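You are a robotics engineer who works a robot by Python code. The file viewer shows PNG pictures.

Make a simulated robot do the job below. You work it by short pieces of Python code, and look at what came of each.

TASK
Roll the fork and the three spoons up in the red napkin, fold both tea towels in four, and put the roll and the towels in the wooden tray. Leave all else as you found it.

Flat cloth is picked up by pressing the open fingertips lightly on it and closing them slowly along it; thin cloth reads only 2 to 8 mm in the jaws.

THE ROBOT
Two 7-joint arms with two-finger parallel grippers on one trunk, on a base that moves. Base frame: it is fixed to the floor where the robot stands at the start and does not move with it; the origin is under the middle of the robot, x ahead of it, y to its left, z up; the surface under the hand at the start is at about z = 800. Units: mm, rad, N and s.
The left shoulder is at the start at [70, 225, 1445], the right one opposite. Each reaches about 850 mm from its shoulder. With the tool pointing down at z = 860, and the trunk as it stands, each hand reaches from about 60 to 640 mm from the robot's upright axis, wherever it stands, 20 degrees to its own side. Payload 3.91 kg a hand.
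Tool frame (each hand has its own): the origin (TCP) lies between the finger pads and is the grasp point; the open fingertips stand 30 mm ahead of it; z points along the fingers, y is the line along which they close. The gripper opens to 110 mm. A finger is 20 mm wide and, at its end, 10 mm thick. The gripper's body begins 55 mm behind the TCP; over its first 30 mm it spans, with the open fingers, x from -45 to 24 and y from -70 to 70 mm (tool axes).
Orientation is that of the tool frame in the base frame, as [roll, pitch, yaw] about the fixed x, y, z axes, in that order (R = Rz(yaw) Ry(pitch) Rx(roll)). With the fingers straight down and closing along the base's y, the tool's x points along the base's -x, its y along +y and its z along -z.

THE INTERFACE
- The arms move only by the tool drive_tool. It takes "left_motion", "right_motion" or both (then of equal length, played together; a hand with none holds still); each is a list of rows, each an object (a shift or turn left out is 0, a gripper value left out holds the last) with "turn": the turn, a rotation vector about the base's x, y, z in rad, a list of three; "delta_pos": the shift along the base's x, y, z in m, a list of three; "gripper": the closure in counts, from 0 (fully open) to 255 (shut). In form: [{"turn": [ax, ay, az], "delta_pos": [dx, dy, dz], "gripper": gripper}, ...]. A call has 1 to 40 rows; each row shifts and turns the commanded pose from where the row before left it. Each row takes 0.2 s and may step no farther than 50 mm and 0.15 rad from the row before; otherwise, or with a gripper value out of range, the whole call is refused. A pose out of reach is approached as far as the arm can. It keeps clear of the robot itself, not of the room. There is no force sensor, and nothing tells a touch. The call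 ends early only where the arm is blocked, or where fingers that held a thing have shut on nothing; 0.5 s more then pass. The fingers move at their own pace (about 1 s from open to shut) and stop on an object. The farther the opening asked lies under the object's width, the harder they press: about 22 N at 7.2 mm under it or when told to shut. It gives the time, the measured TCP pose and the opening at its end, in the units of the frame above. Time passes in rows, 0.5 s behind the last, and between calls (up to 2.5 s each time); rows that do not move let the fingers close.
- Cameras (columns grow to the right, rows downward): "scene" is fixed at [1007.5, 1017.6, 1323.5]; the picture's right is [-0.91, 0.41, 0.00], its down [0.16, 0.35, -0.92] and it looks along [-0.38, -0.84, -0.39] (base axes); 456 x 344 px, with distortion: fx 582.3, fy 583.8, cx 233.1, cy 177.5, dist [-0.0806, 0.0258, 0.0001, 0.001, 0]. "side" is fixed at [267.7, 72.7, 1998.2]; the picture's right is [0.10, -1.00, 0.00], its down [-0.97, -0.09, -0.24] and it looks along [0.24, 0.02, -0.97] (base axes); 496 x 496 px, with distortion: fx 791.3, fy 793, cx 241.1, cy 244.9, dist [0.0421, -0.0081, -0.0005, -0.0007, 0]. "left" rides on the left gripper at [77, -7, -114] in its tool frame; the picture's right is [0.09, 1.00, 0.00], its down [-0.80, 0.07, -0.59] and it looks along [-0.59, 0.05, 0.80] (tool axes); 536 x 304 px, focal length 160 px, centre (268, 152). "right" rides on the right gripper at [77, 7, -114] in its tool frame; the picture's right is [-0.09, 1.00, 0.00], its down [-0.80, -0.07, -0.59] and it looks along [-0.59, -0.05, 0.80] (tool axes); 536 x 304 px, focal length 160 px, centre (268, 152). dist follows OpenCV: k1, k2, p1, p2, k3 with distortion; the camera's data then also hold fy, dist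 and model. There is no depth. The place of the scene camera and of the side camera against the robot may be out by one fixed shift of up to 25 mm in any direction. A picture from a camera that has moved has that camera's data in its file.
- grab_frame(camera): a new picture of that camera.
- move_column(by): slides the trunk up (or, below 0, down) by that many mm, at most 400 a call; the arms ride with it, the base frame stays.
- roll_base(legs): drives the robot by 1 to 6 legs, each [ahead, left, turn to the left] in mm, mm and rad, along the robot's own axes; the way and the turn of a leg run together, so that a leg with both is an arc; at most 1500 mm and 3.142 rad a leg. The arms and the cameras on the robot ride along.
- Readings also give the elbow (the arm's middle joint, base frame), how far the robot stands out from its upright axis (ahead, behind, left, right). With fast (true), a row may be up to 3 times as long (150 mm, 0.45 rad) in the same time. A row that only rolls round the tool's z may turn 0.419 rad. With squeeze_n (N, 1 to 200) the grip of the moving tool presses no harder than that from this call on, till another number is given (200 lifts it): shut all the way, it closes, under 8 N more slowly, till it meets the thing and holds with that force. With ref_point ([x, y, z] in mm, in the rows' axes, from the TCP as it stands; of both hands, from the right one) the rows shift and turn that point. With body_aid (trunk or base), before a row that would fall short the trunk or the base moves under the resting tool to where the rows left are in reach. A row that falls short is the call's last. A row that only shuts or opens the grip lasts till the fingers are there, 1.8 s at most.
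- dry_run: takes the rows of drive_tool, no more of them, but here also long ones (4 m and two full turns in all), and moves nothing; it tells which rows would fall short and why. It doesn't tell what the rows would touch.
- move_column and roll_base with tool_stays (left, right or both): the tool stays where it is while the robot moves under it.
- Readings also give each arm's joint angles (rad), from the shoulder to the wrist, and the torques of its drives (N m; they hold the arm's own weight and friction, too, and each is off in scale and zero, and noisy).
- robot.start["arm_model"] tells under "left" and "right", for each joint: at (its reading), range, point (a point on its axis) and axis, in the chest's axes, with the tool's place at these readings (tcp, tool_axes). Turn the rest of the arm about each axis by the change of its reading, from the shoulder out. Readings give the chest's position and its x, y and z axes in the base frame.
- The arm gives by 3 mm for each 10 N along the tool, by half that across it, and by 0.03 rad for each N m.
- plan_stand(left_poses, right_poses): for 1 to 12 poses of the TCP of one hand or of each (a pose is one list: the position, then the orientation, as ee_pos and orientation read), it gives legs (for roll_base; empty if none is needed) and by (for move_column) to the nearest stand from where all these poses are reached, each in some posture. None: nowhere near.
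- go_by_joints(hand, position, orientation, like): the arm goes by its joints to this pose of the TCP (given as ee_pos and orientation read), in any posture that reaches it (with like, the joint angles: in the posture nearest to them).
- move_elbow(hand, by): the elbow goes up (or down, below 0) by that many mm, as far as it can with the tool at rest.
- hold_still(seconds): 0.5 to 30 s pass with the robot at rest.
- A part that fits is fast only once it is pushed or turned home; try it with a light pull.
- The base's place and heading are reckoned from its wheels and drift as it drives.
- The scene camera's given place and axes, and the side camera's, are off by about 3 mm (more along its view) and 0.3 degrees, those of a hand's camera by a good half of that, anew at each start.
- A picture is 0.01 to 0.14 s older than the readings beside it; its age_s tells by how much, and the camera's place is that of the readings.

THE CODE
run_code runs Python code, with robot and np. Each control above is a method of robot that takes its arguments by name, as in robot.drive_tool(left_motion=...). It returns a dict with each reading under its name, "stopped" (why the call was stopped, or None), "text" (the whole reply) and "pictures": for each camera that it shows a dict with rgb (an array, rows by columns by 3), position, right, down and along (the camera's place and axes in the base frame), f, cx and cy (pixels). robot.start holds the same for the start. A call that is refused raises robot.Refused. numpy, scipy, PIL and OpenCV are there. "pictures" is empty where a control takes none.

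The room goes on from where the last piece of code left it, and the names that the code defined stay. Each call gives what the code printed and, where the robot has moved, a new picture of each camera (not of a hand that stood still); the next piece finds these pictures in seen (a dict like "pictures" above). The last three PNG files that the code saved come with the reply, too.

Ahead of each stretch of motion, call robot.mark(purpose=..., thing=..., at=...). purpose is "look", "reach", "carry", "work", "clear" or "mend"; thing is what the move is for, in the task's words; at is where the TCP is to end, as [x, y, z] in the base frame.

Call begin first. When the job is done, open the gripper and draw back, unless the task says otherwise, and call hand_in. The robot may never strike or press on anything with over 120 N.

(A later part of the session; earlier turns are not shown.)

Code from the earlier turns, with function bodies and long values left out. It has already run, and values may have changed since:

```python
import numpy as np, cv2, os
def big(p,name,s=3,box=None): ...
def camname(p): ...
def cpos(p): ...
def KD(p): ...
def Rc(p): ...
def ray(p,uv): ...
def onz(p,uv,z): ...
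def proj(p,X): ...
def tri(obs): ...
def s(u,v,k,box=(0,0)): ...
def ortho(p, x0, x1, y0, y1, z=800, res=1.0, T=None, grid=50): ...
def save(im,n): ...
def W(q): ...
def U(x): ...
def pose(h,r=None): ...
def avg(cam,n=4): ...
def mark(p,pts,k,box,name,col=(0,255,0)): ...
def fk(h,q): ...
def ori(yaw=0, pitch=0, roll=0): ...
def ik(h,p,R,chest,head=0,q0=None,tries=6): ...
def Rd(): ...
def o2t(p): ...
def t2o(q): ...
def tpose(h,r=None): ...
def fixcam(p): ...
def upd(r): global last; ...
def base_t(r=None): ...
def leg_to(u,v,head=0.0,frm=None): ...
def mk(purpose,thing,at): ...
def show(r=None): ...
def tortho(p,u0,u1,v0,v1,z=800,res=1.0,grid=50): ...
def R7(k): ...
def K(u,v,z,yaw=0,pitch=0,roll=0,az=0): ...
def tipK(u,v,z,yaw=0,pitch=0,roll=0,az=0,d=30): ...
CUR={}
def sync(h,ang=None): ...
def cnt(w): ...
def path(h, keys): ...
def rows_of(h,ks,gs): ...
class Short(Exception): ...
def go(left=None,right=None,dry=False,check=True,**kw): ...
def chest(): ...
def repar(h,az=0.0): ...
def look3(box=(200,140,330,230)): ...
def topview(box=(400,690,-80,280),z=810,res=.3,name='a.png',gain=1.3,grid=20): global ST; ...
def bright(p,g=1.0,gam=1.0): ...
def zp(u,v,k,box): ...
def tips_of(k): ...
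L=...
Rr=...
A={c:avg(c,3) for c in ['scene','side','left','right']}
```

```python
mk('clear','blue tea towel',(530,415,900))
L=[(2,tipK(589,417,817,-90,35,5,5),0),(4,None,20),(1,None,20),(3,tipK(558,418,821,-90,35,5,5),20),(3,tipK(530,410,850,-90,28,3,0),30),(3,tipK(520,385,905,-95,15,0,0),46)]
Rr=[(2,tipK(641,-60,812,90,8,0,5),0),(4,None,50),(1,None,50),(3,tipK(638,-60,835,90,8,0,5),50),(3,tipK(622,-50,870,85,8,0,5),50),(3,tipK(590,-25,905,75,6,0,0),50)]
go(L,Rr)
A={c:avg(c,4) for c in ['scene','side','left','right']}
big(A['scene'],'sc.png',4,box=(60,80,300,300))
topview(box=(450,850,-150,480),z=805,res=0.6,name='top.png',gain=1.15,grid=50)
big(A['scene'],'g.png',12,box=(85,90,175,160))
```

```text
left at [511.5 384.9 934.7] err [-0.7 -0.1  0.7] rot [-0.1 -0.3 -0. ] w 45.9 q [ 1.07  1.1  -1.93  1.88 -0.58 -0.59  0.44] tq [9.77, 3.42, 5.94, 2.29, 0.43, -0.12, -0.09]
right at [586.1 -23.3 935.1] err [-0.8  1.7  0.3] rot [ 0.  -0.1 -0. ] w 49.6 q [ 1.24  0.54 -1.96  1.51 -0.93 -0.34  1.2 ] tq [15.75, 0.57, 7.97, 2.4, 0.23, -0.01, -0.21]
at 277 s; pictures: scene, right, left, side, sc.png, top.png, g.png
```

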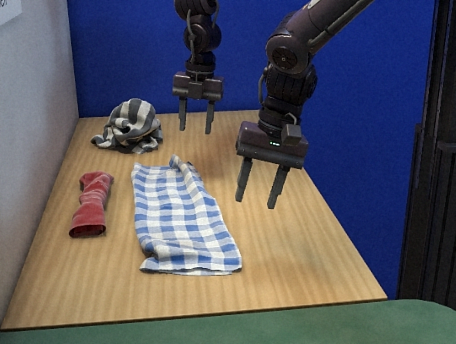

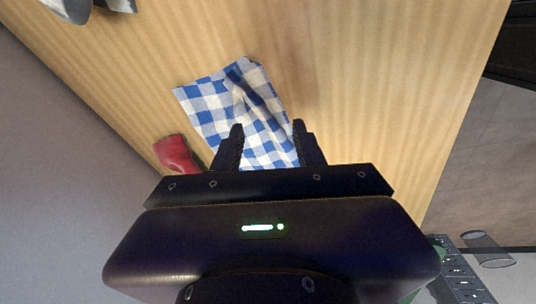

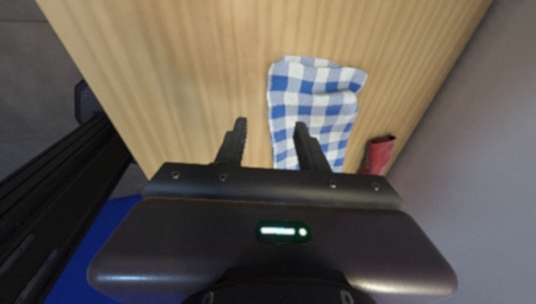

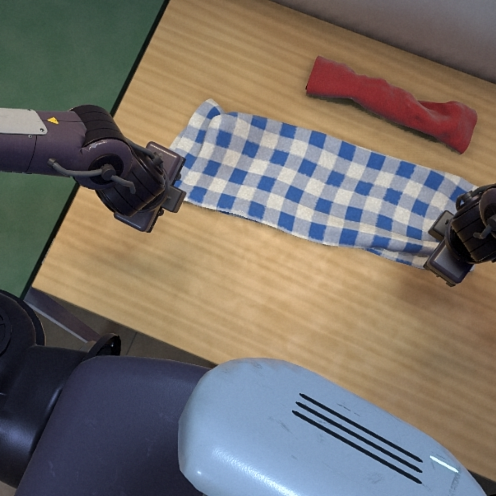

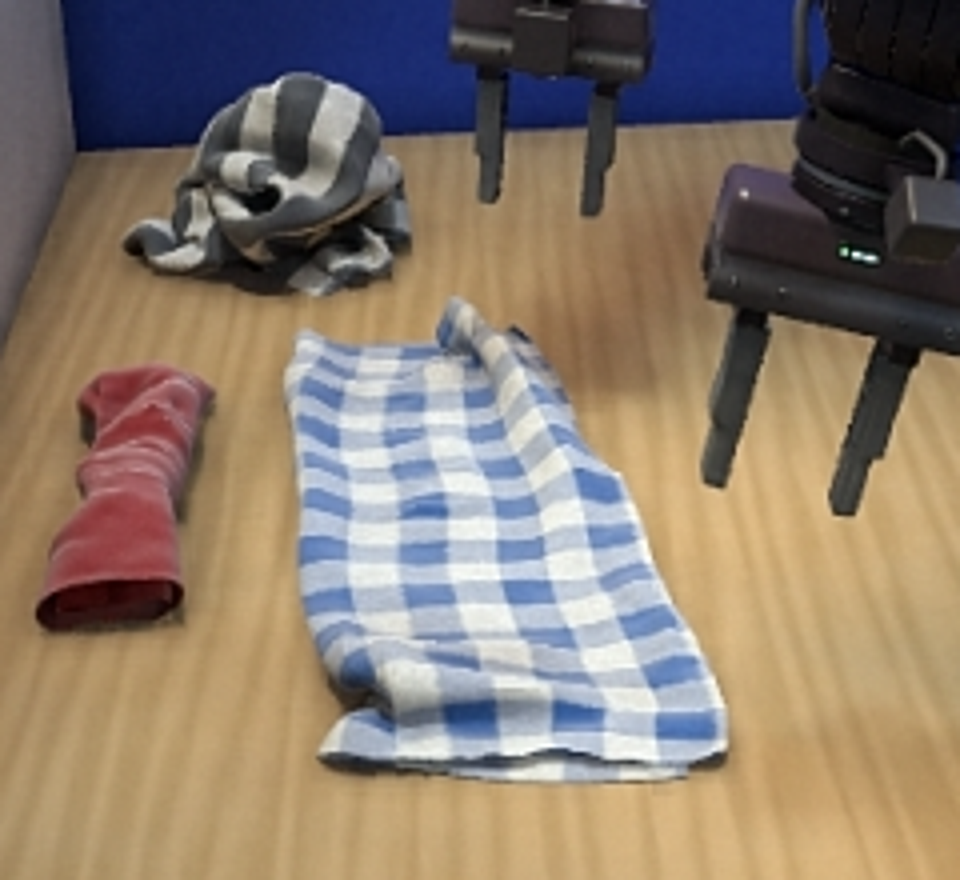

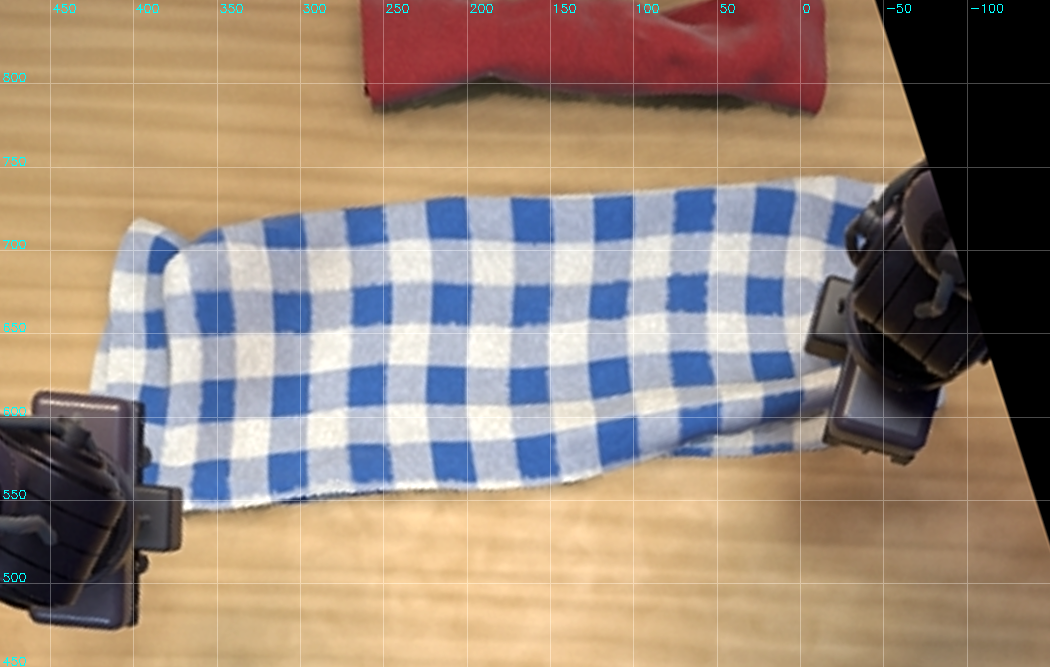

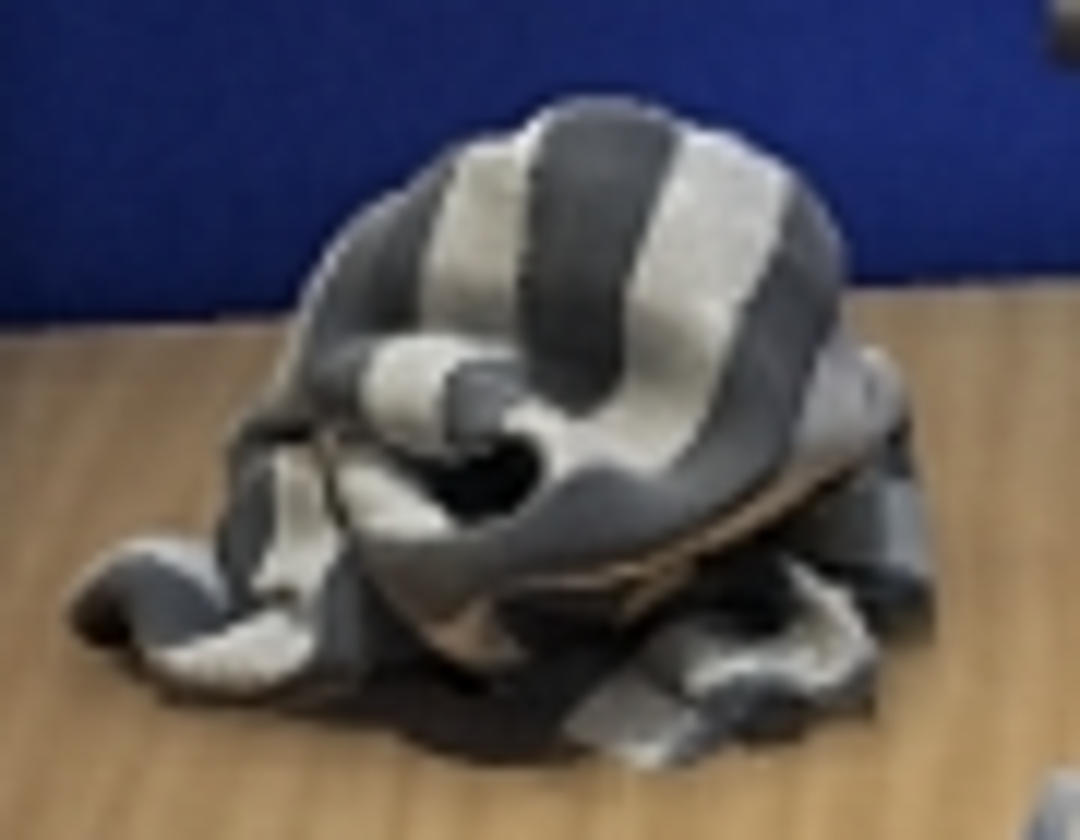

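```python
save(tortho(fixcam(A['right']),530,800,-130,130,z=804,res=0.33,grid=25),'o1.png')
save(tortho(fixcam(A['left']),500,770,230,490,z=804,res=0.33,grid=25),'o2.png')
for pt in [8,14]:
    L=[(6,tipK(640,300,915,-135,pt,0),50),(7,tipK(713,185,870,-176,pt,0),50),(4,tipK(713,173.5,806,-180,pt,0),50)]
    Rr=[(6,tipK(570,60,905,35,pt,0),50),(7,tipK(582,160,870,3,pt,0),50),(4,tipK(583,173.5,806,0,pt,0),50)]
    try: go(L,Rr,dry=True)
    except Exception as e: print(e)
```

```text
17 left hand would fall short: row 17 (row 17: the arm would meet the other arm; short by 7.0 mm and 0.0 rad; another posture of the arm reaches the last pose; with body_aid the robot looks for a place from which the rows are in reach)
17 every row is in reach
at 277 s; pictures: scene, side, o1.png, o2.png
```

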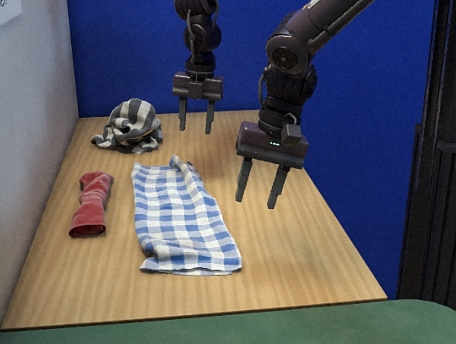

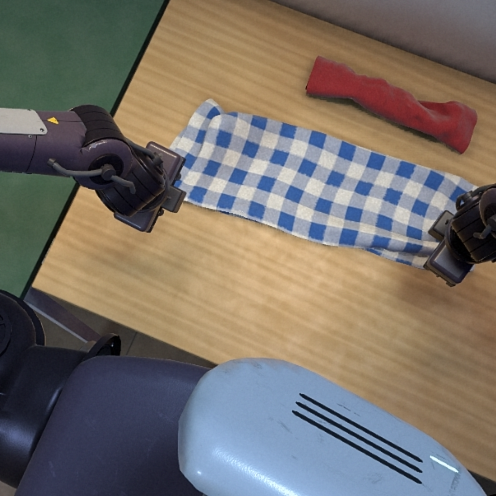

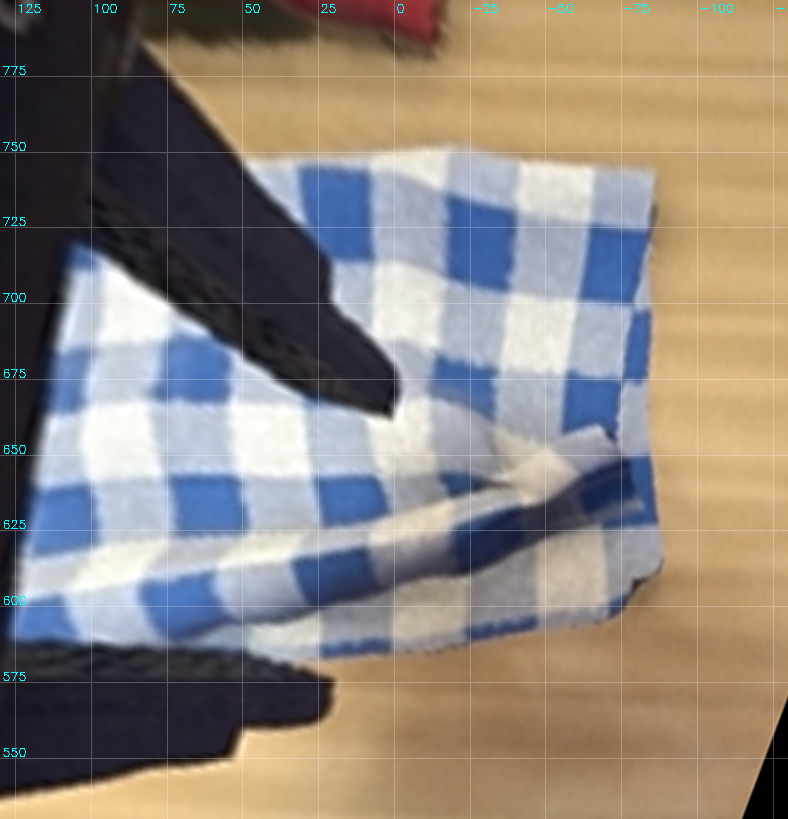

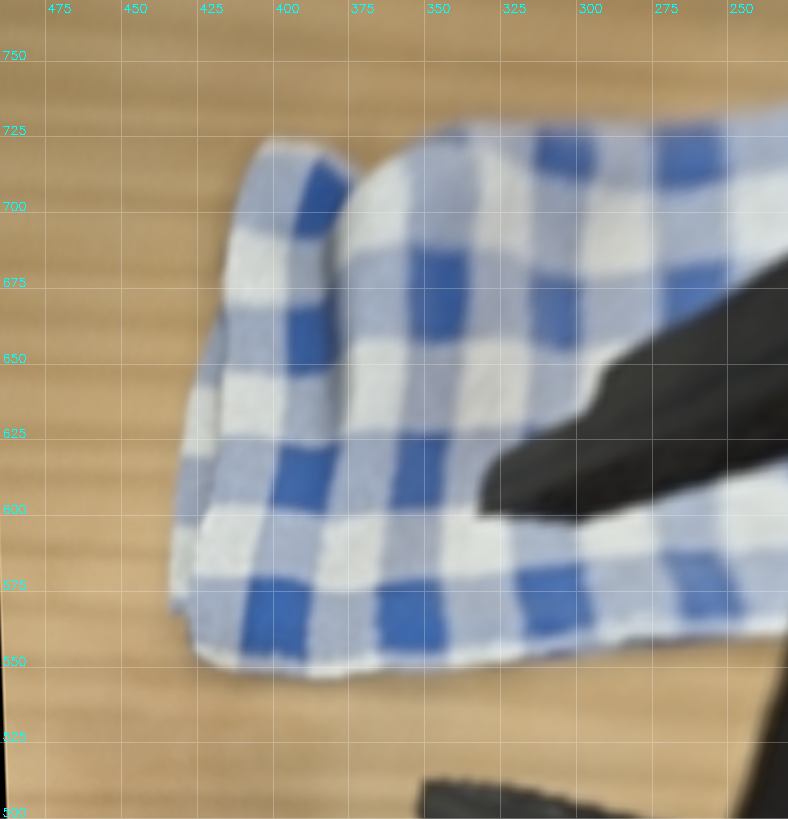

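```python
pt=14
L=[(6,tipK(640,300,915,-135,pt,0),50),(7,tipK(716,188,872,-176,pt,0),50),(4,tipK(717,177,822,-180,pt,0),50)]
Rr=[(6,tipK(570,60,905,35,pt,0),50),(7,tipK(584,163,872,3,pt,0),50),(4,tipK(585,177,822,0,pt,0),50)]
mk('reach','blue tea towel middle',(710,177,832))
go(L,Rr)
A={c:avg(c,3) for c in ['scene','side','left','right']}
save(tortho(fixcam(A['right']),520,680,80,280,z=804,res=0.3,grid=20),'o1.png')
save(tortho(fixcam(A['left']),640,800,80,280,z=806,res=0.3,grid=20),'o2.png')
big(A['scene'],'sc.png',4,box=(60,60,300,300))
```

```text
left at [709.8 174.5 850.5] err [ 0.  -2.5 -0.6] rot [-0.1  0.3 -0.3] w 50.0 q [ 1.06 -0.11 -2.19  0.47 -0.69  0.02 -0.74] tq [18.1, -2.39, 2.87, -2.3, 0.36, -0.25, -0.07]
right at [577.1 177.6 851.5] err [-0.6  0.6  0.4] rot [-0.3  0.   0.1] w 49.6 q [ 0.84 -0.05 -1.69  0.89 -0.8  -0.68  2.28] tq [13.29, -4.71, 6.23, 5.29, 0.35, -0.24, -0.01]
at 281 s; pictures: scene, right, left, side, o1.png, o2.png, sc.png
```

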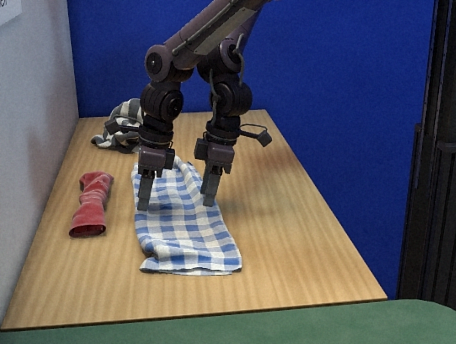

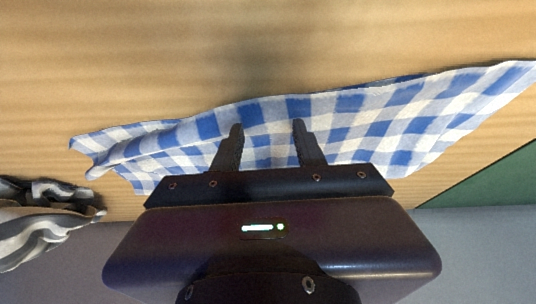

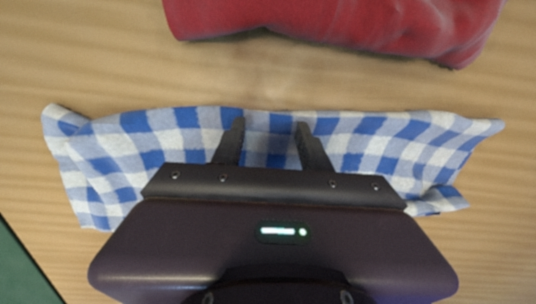

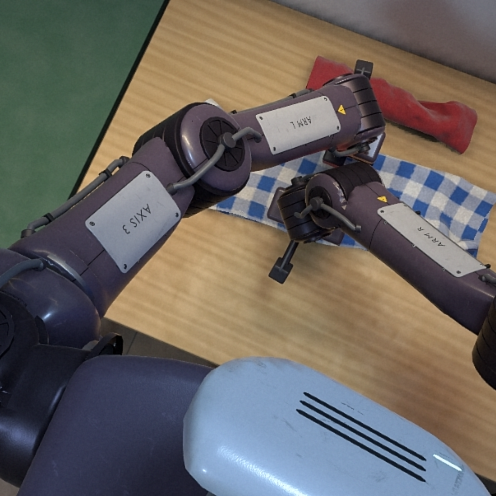

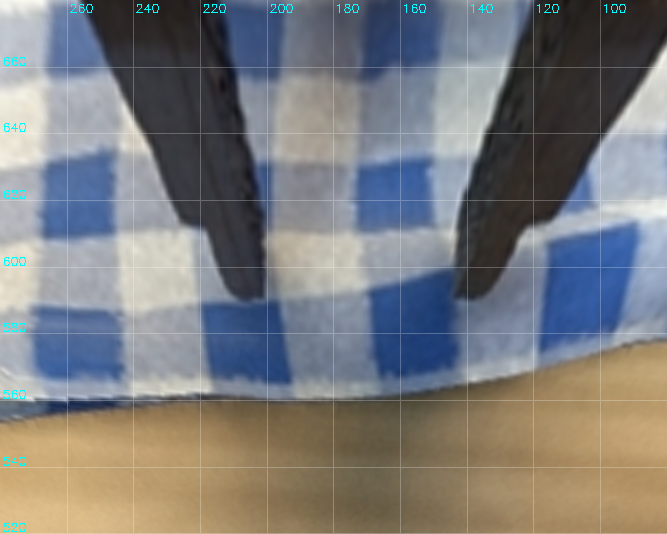

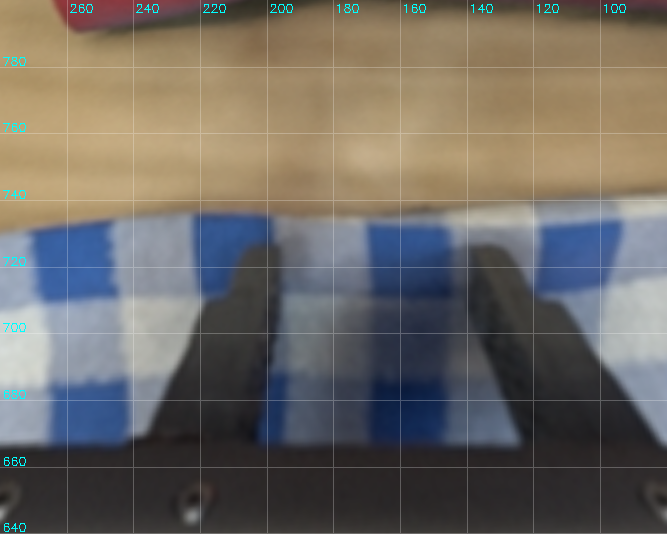

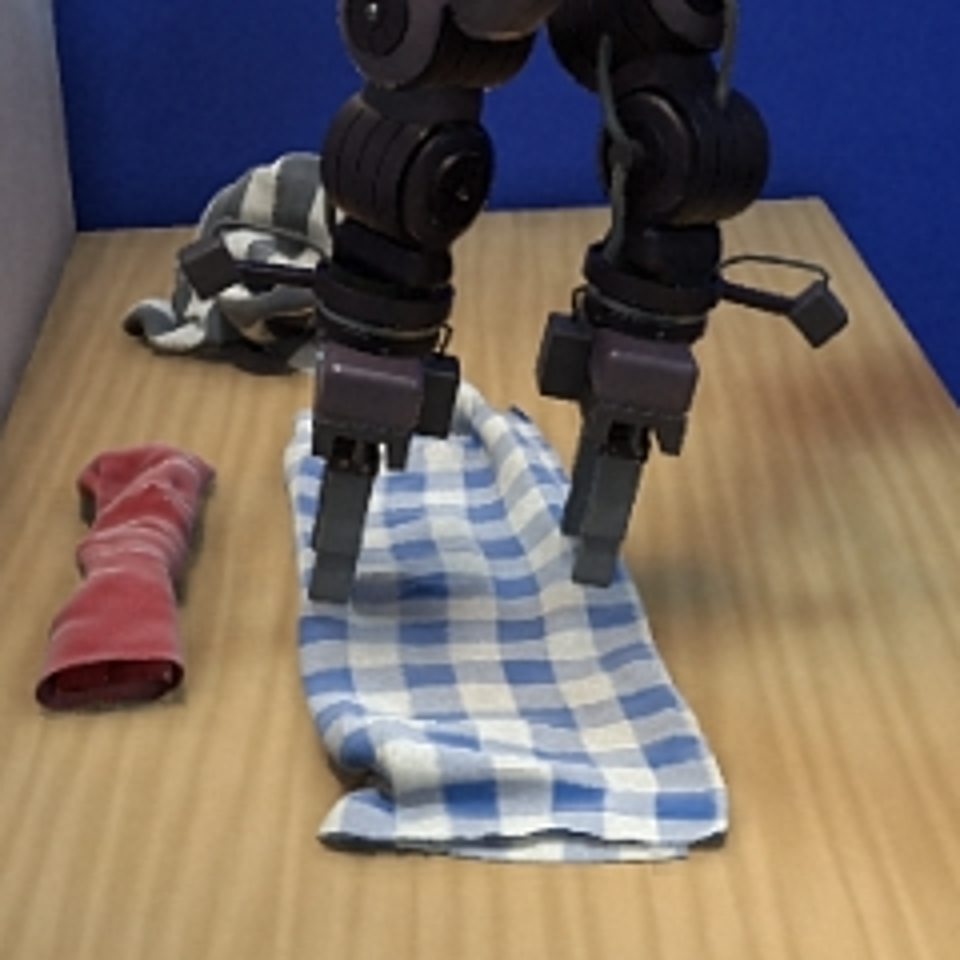

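```python
L=[(4,tipK(716,178.5,802.6,-180,14,0),50),(1,None,50)]
Rr=[(4,tipK(587,176.5,802.6,0,14,0),50),(1,None,50)]
go(L,Rr)
```

```text
left at [709.4 176.5 833.4] err [ 0.7 -2.   1.7] rot [-0.2 -0.1 -0.2] w 50.0 q [ 0.73 -0.05 -0.92  0.41 -0.46 -0.7  -1.97] tq [14.85, -2.68, 2.08, 3.54, 0.38, 0.05, -0.1]
right at [578.9 178.  833.9] err [-0.9  1.5  2.2] rot [-0.2 -0.1  0.1] w 49.6 q [ 0.81 -0.09 -1.7   0.78 -0.74 -0.64  2.22] tq [11.14, -3.72, 4.5, 4.05, 0.23, 0.17, -0.11]
at 284 s; pictures: scene, right, left, side
```

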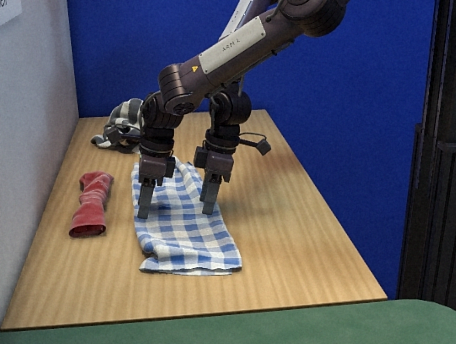

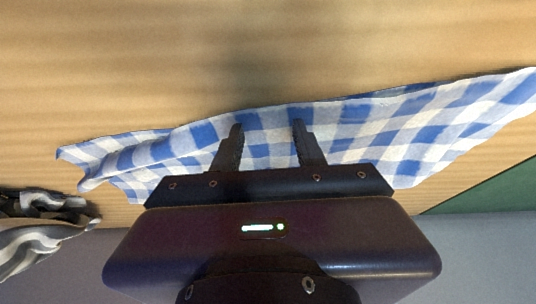

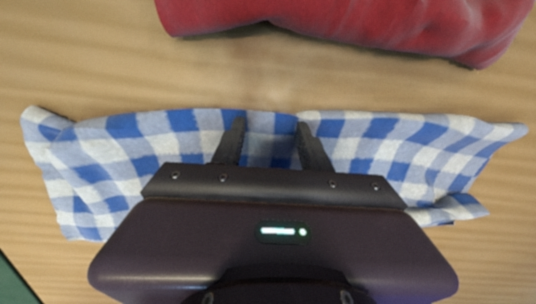

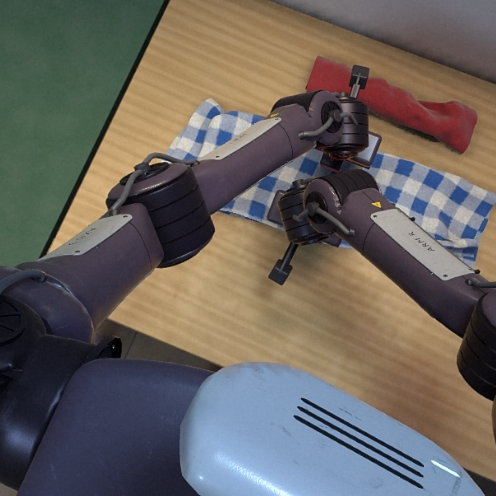

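```python
go([(11,None,(0,)),(2,None,0)],[(11,None,(0,)),(2,None,0)])
A={c:avg(c,3) for c in ['scene','side','left','right']}
big(A['right'],'r.png',4,box=(130,50,410,190))
big(A['left'],'l.png',4,box=(130,50,410,190))
big(A['scene'],'sc.png',5,box=(100,130,280,290))
```

```text
left at [709.5 176.6 833.8] err [ 0.8 -1.9  2.1] rot [-0.3  0.  -0.4] w 3.3 q [ 0.73 -0.05 -0.92  0.4  -0.47 -0.69 -1.97] tq [14.32, -2.5, 1.78, 3.16, 0.68, 0.23, -0.1]
right at [579.7 178.2 834.3] err [-0.   1.7  2.6] rot [ 0.3 -0.6 -0.1] w 3.7 q [ 0.81 -0.08 -1.7   0.8  -0.73 -0.65  2.22] tq [9.66, -3.62, 3.82, 4.4, -0.4, 0.32, -0.07]
at 288 s; pictures: scene, right, left, side, r.png, l.png, sc.png
```

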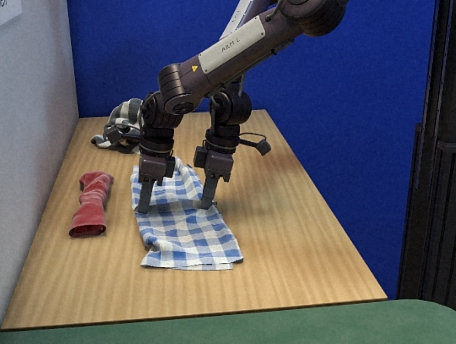

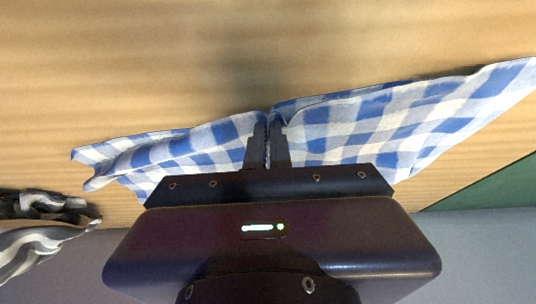

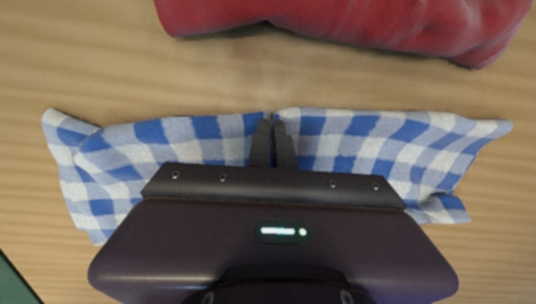

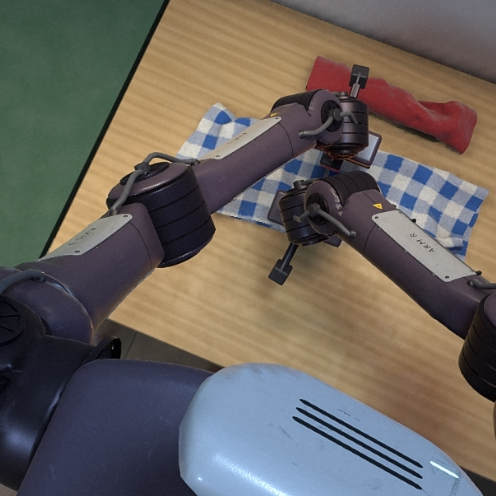

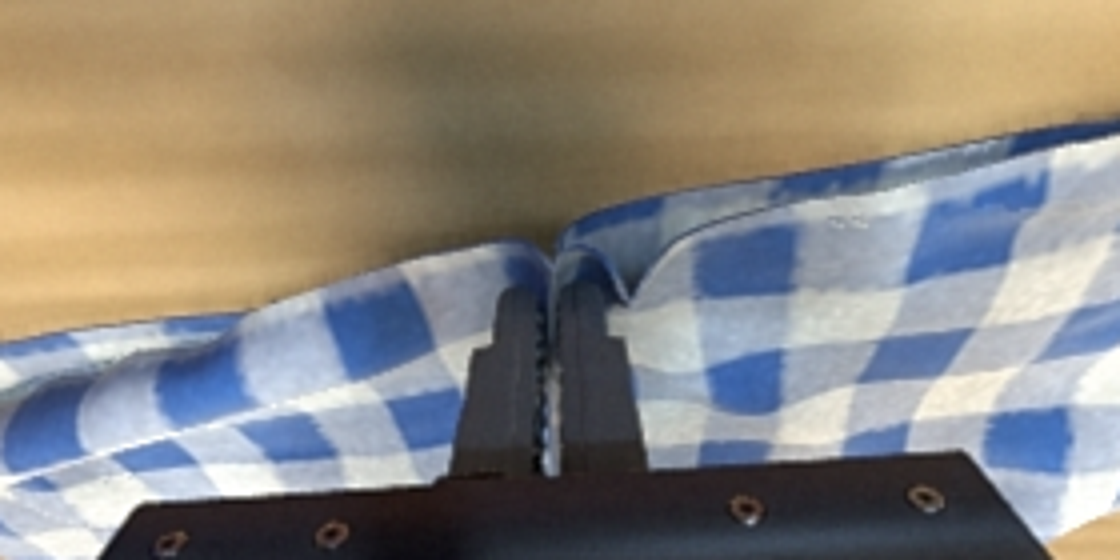

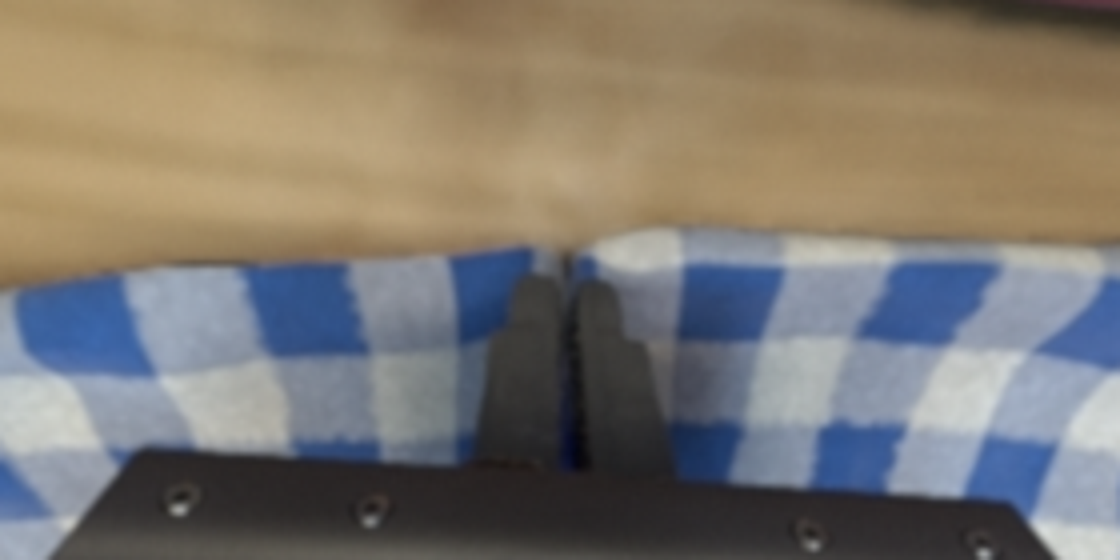

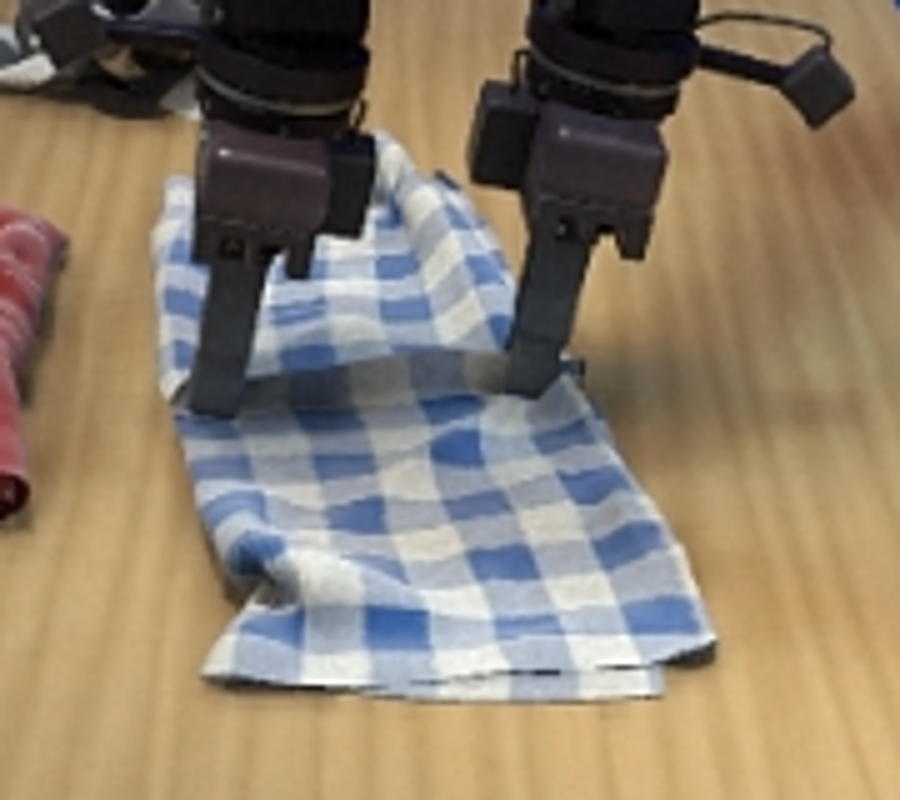

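```python
def pair(u,v,z,a,d=129,pitch=0,roll=0,dz=0,splay=0):
    e=np.array([-np.sin(np.radians(a)),np.cos(np.radians(a))])*d/2
    return tipK(u+e[0],v+e[1],z+dz/2,-90+a,pitch,roll-splay), tipK(u-e[0],v-e[1],z-dz/2,90+a,pitch,roll+splay)
def pk(seq,w=0):
    L=[];Rr=[]
    for n,args in seq:
        l,r=pair(*args); L.append((n,l,w)); Rr.append((n,r,w))
    return L,Rr
seq=[(4,(650,178,860,-89,129,14,0)),(6,(640,185,980,-75,130,16,0)),(6,(630,240,1065,-40,131,18,5)),(6,(640,350,1075,-8,132,22,16)),(4,(645,435,1070,0,134,24,24))]
seq2=[(4,(610,435,1020,0,134,22,24)),(5,(520,435,920,0,134,15,24)),(5,(420,435,815,0,134,5,24))]
try: go(*pk(seq),dry=True)
except Exception as e: print(e)
try: go(*pk(seq+seq2),dry=True)
except Exception as e: print(e)
```

```text
26 every row is in reach
40 right hand would fall short: row 38, 39, 40 (row 38: the arm would meet the robot's body; short by 23.0 mm and 0.035 rad; the last pose is in reach with the trunk moved by -50.0 mm; with body_aid the robot looks for a place from which the rows are in reach)
at 288 s; pictures: scene, side
```

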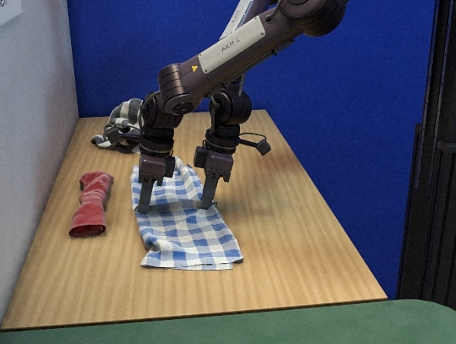

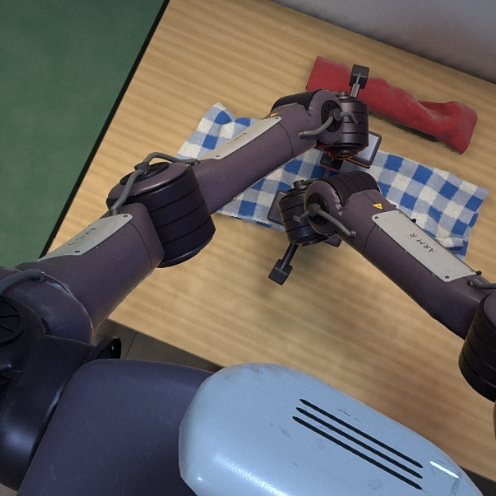

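```python
for ue,pe,ro,a,v in [(470,30,22,0,432),(500,35,22,0,432),(500,35,18,8,425),(480,35,15,12,415),(520,35,22,0,432)]:
    sa,ca=np.sin(np.radians(a)),np.cos(np.radians(a))
    def at(dd,z,p): return (ue+dd*ca,v+dd*sa,z,a,134,p,ro)
    seq=[(3,(650,178,860,-89,129,14,0)),(5,(640,185,980,-75,130,16,0)),(5,(640,240,1065,-40,131,20,5)),(5,(680,350,1075,-8,132,28,16)),(4,at(235,1060,32))]
    seq2=[(3,at(195,1015,32)),(5,at(100,915,32)),(5,at(0,818,pe))]
    print(ue,pe,ro,a,v,end=': ')
    try: go(*pk(seq+seq2),dry=True)
    except Exception as e: print(e)
```

```text
470 30 22 0 432: 35 right hand would fall short: row 32, 33, 34, 35 (row 32: the arm would meet the robot's body; short by 35.0 mm and 0.0 rad; the last pose is in reach with the trunk moved by -100.0 mm; with body_aid the robot looks for a place from which the rows are in reach)
500 35 22 0 432: 35 right hand would fall short: row 31, 32, 33, 34, 35 (row 31: the arm would meet the robot's body; short by 32.0 mm and 0.0 rad; the last pose is in reach with the trunk moved by -100.0 mm; with body_aid the robot looks for a place from which the rows are in reach)
500 35 18 8 425: 35 right hand would fall short: row 21, 22, 35 (row 21: the arm would meet the robot's body; short by 30.0 mm and 0.052 rad; no clear posture reaches the last pose from here; it does with the base 71.0 mm ahead and 71.0 to the left; with body_aid the robot looks for a place from which the rows are in reach)
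480 35 15 12 415: 35 right hand would fall short: row 21, 22 (row 21: the arm would meet the robot's body; short by 35.0 mm and 0.087 rad; the last pose is in reach with the trunk moved by -100.0 mm; with body_aid the robot looks for a place from which the rows are in reach)
520 35 22 0 432: 35 right hand would fall short: row 22, 32, 33, 34, 35 (row 22: the arm would meet the robot's body; short by 15.0 mm and 0.017 rad; the last pose is in reach with the trunk moved by -100.0 mm; with body_aid the robot looks for a place from which the rows are in reach)
at 288 s; pictures: scene, side
```

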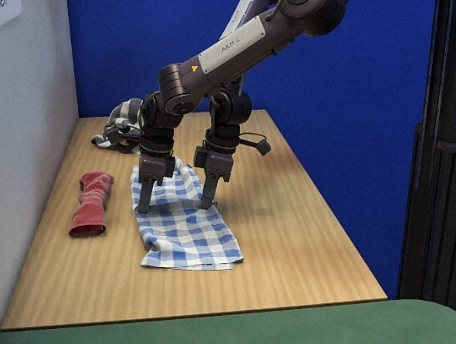

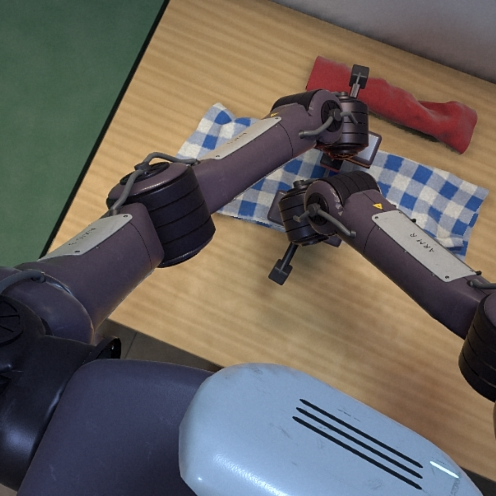

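```python
seq=[(4,(650,178,855,-89,129,14,0)),(6,(645,182,970,-78,130,16,0)),(6,(645,205,1060,-45,131,18,2)),(6,(660,245,1075,-10,132,22,5)),(3,(665,258,1075,0,132,24,6))]
mk('work','blue tea towel',(653,258,1102))
go(*pk(seq))
robot.hold_still(seconds=1.0)
A={c:avg(c,2) for c in ['scene','side','left','right']}
big(A['scene'],'sc.png',5,box=(80,40,260,260))
big(bright(A['right'],1.2,0.8),'r.png',5,box=(190,20,380,190))
big(A['left'],'l.png',5,box=(160,20,350,190))
```

```text
left at [ 652.   321.1 1102.3] err [-0.8  0.   0. ] rot [ 0.1 -0.2 -0.1] w 3.3 q [ 0.12  0.08 -0.02  1.91 -0.74 -1.61 -0.84] tq [10.16, 0.24, 1.98, 6.71, 0.38, 0.01, -0.13]
right at [ 652.6  190.8 1102. ] err [-0.2  1.6 -0.3] rot [0.3 0.3 0.1] w 3.7 q [ 1.57  0.05 -1.89  1.46 -1.08 -0.36  1.4 ] tq [16.34, 0.68, 9.05, 0.31, -0.1, -0.58, -0.16]
at 295 s; pictures: scene, right, left, side, sc.png, r.png, l.png
```

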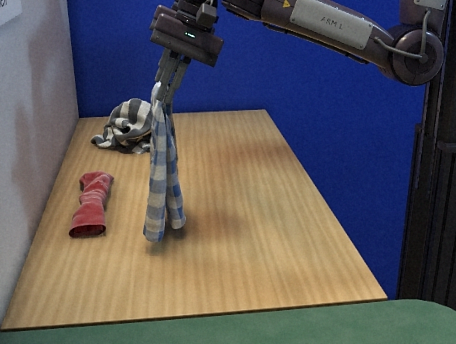

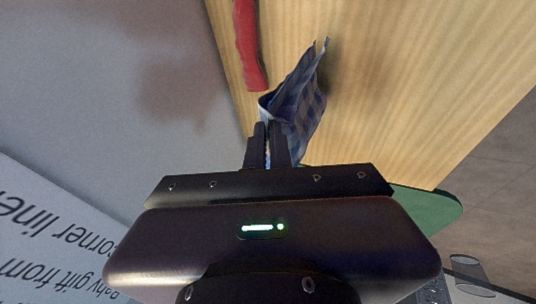

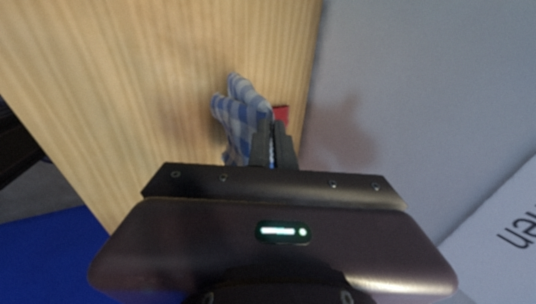

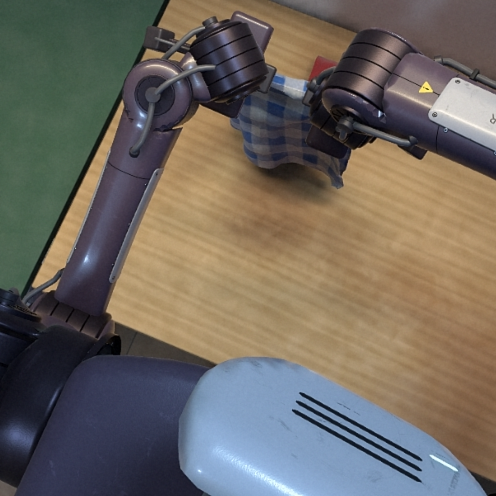

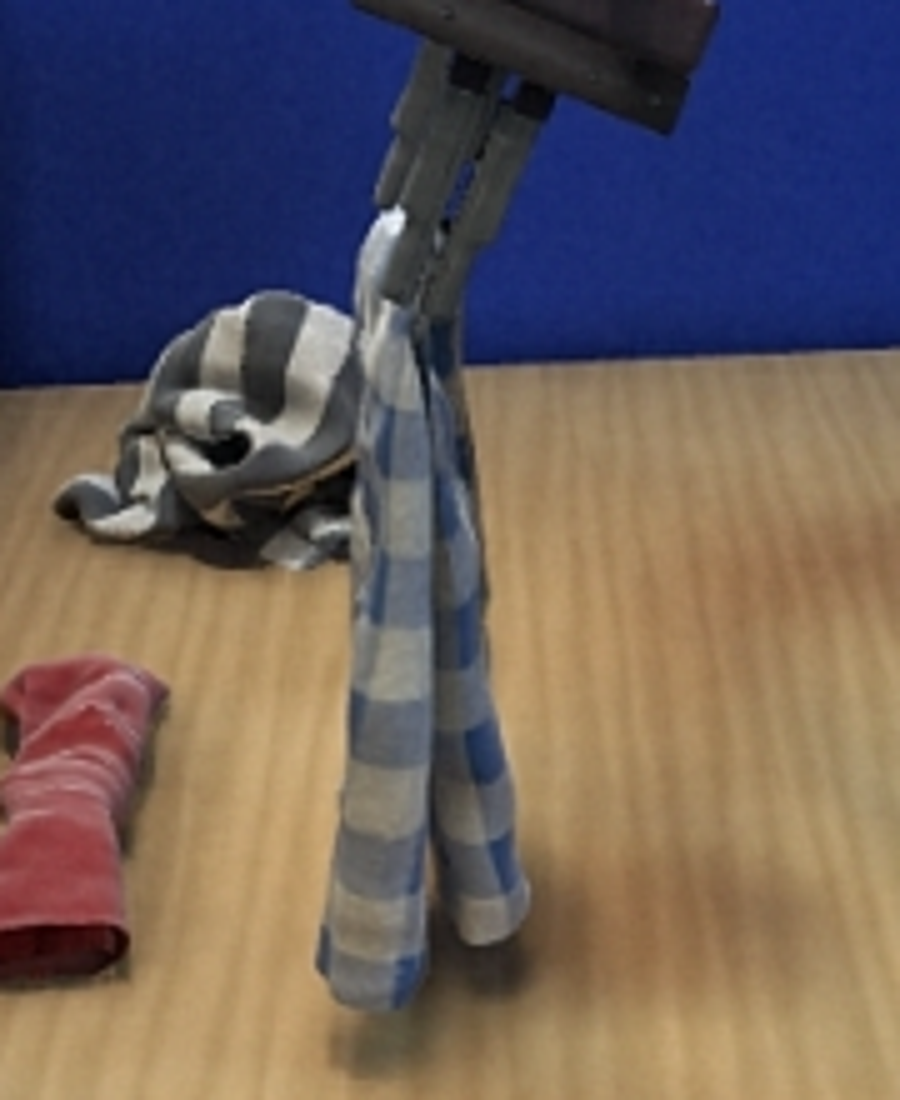

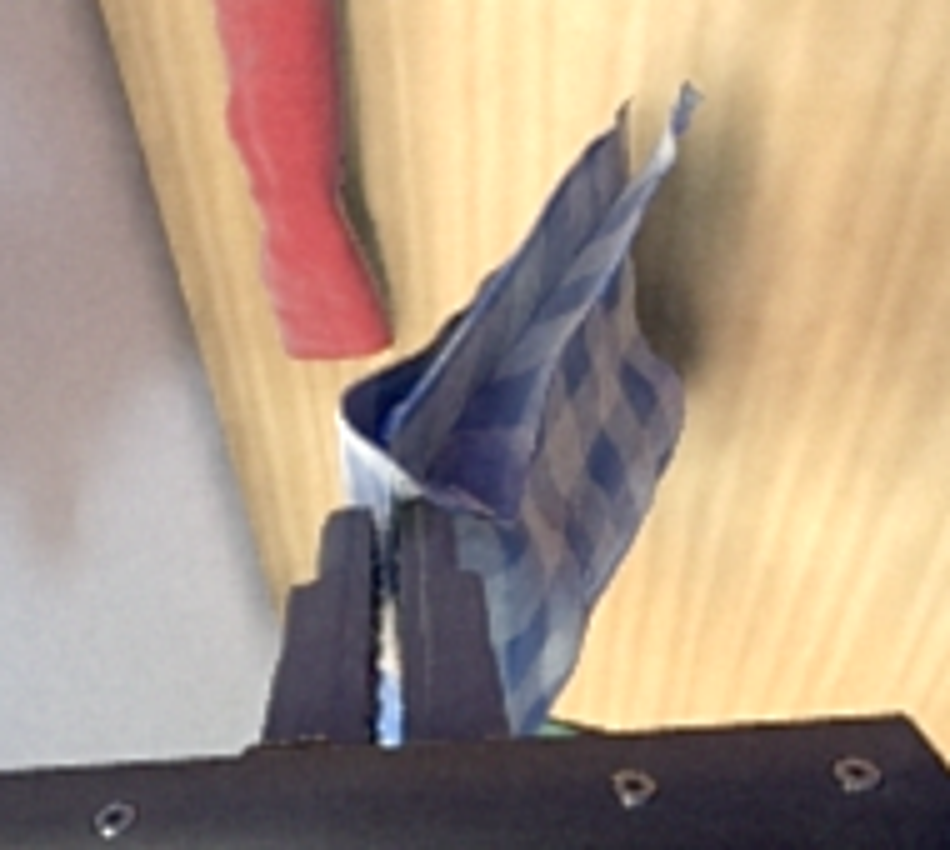

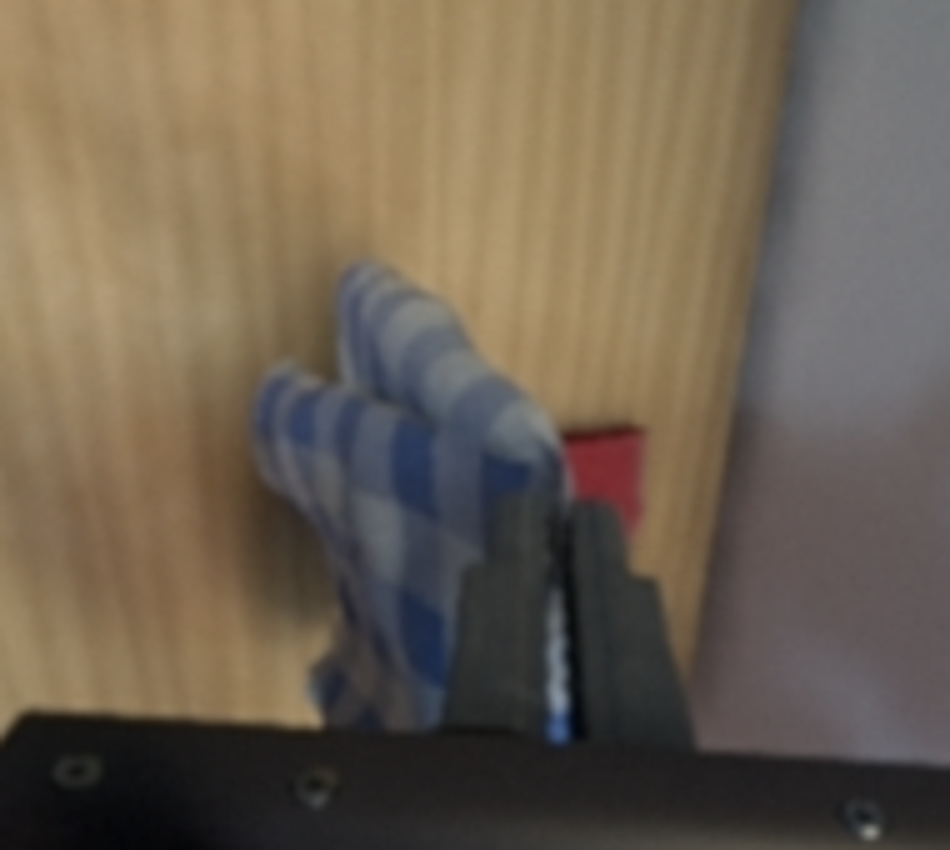

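```python
mk('carry','blue tea towel',(653,430,1102))
leg=leg_to(127,286,0); print(leg)
r=robot.roll_base(legs=[leg]); upd(r); print(r['stopped'])
sync('left'); sync('right'); show(); print(CUR)
A={c:avg(c,2) for c in ['scene','side','left','right']}
big(A['scene'],'sc.png',3,box=(60,40,360,340))
```

```text
[-0.04946814858273536, 169.511533579127, -0.0017246558310587412]
None
left [ 651.2  490.5 1101.9] z [ 0.41  0.09 -0.91] y [ 0.91 -0.05  0.41] w 3.3 q [ 0.12  0.08 -0.02  1.91 -0.74 -1.61 -0.84] tq [10.02, -0.14, 1.37, 6.79, 0.39, 0.12, -0.07]
right [ 651.1  360.2 1101.9] z [ 0.41  0.1  -0.91] y [-0.91  0.04 -0.41] w 3.7 q [ 1.57  0.05 -1.89  1.46 -1.08 -0.37  1.41] tq [16.99, 0.31, 9.21, -0.59, -0.02, -0.51, -0.17]
t 297.5 base [128.19 285.73  -0.  ] chest z 1444.5
{'left': array([ 651.19,  490.47, 1101.9 ,  -90.  ,   24.  ,    6.  ,    0.  ]), 'right': array([ 651.1 ,  360.22, 1101.9 ,   90.  ,   24.  ,    6.  ,    0.  ])}
at 299 s; pictures: scene, right, left, side, sc.png
```

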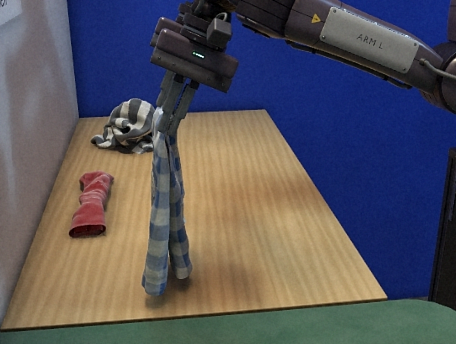

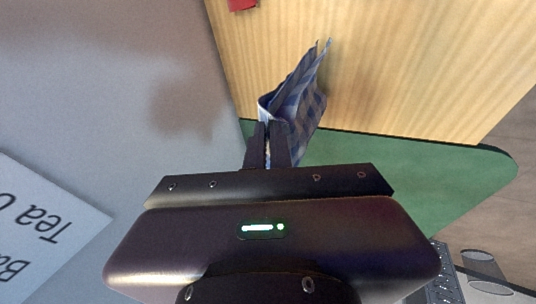

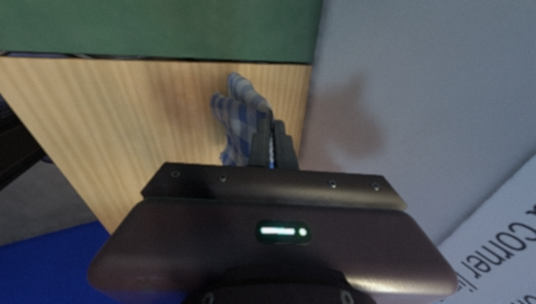

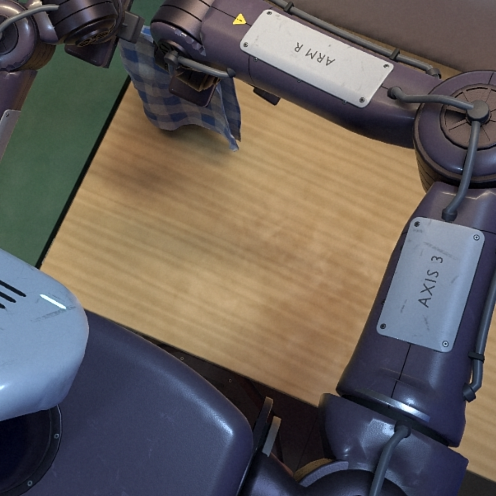

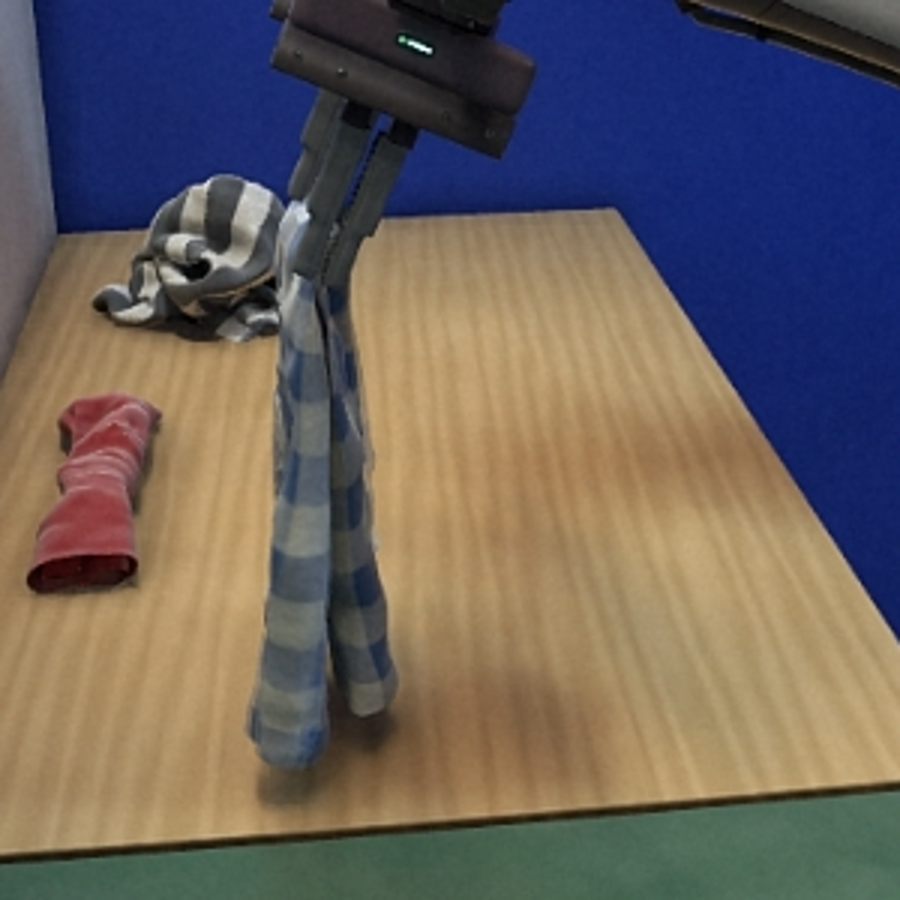

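```python
def layseq(u0,ue,v,pe,ro,z0=1045,ze=818):
    return [(4,(u0+20,v,z0+22,0,132,26,ro*0.7)),(3,(u0-15,v,z0-10,0,132,26,ro)),(5,((u0+ue)/2-12,v,(z0+ze)/2+2,0,132,28,ro)),(5,(ue+22,v,ze+22,0,132,pe-4,ro)),(3,(ue,v,ze,0,132,pe,ro))]
for u0,ue,pe,ro in [(660,415,35,6),(700,455,35,8),(720,475,38,8),(720,475,38,14)]:
    print(u0,ue,pe,ro,end=': ')
    try: go(*pk(layseq(u0,ue,430,pe,ro)),dry=True)
    except Exception as e: print(e)
```

```text
660 415 35 6: 20 every row is in reach
700 455 35 8: 20 every row is in reach
720 475 38 8: 20 every row is in reach
720 475 38 14: 20 every row is in reach
at 299 s; pictures: scene, side
```

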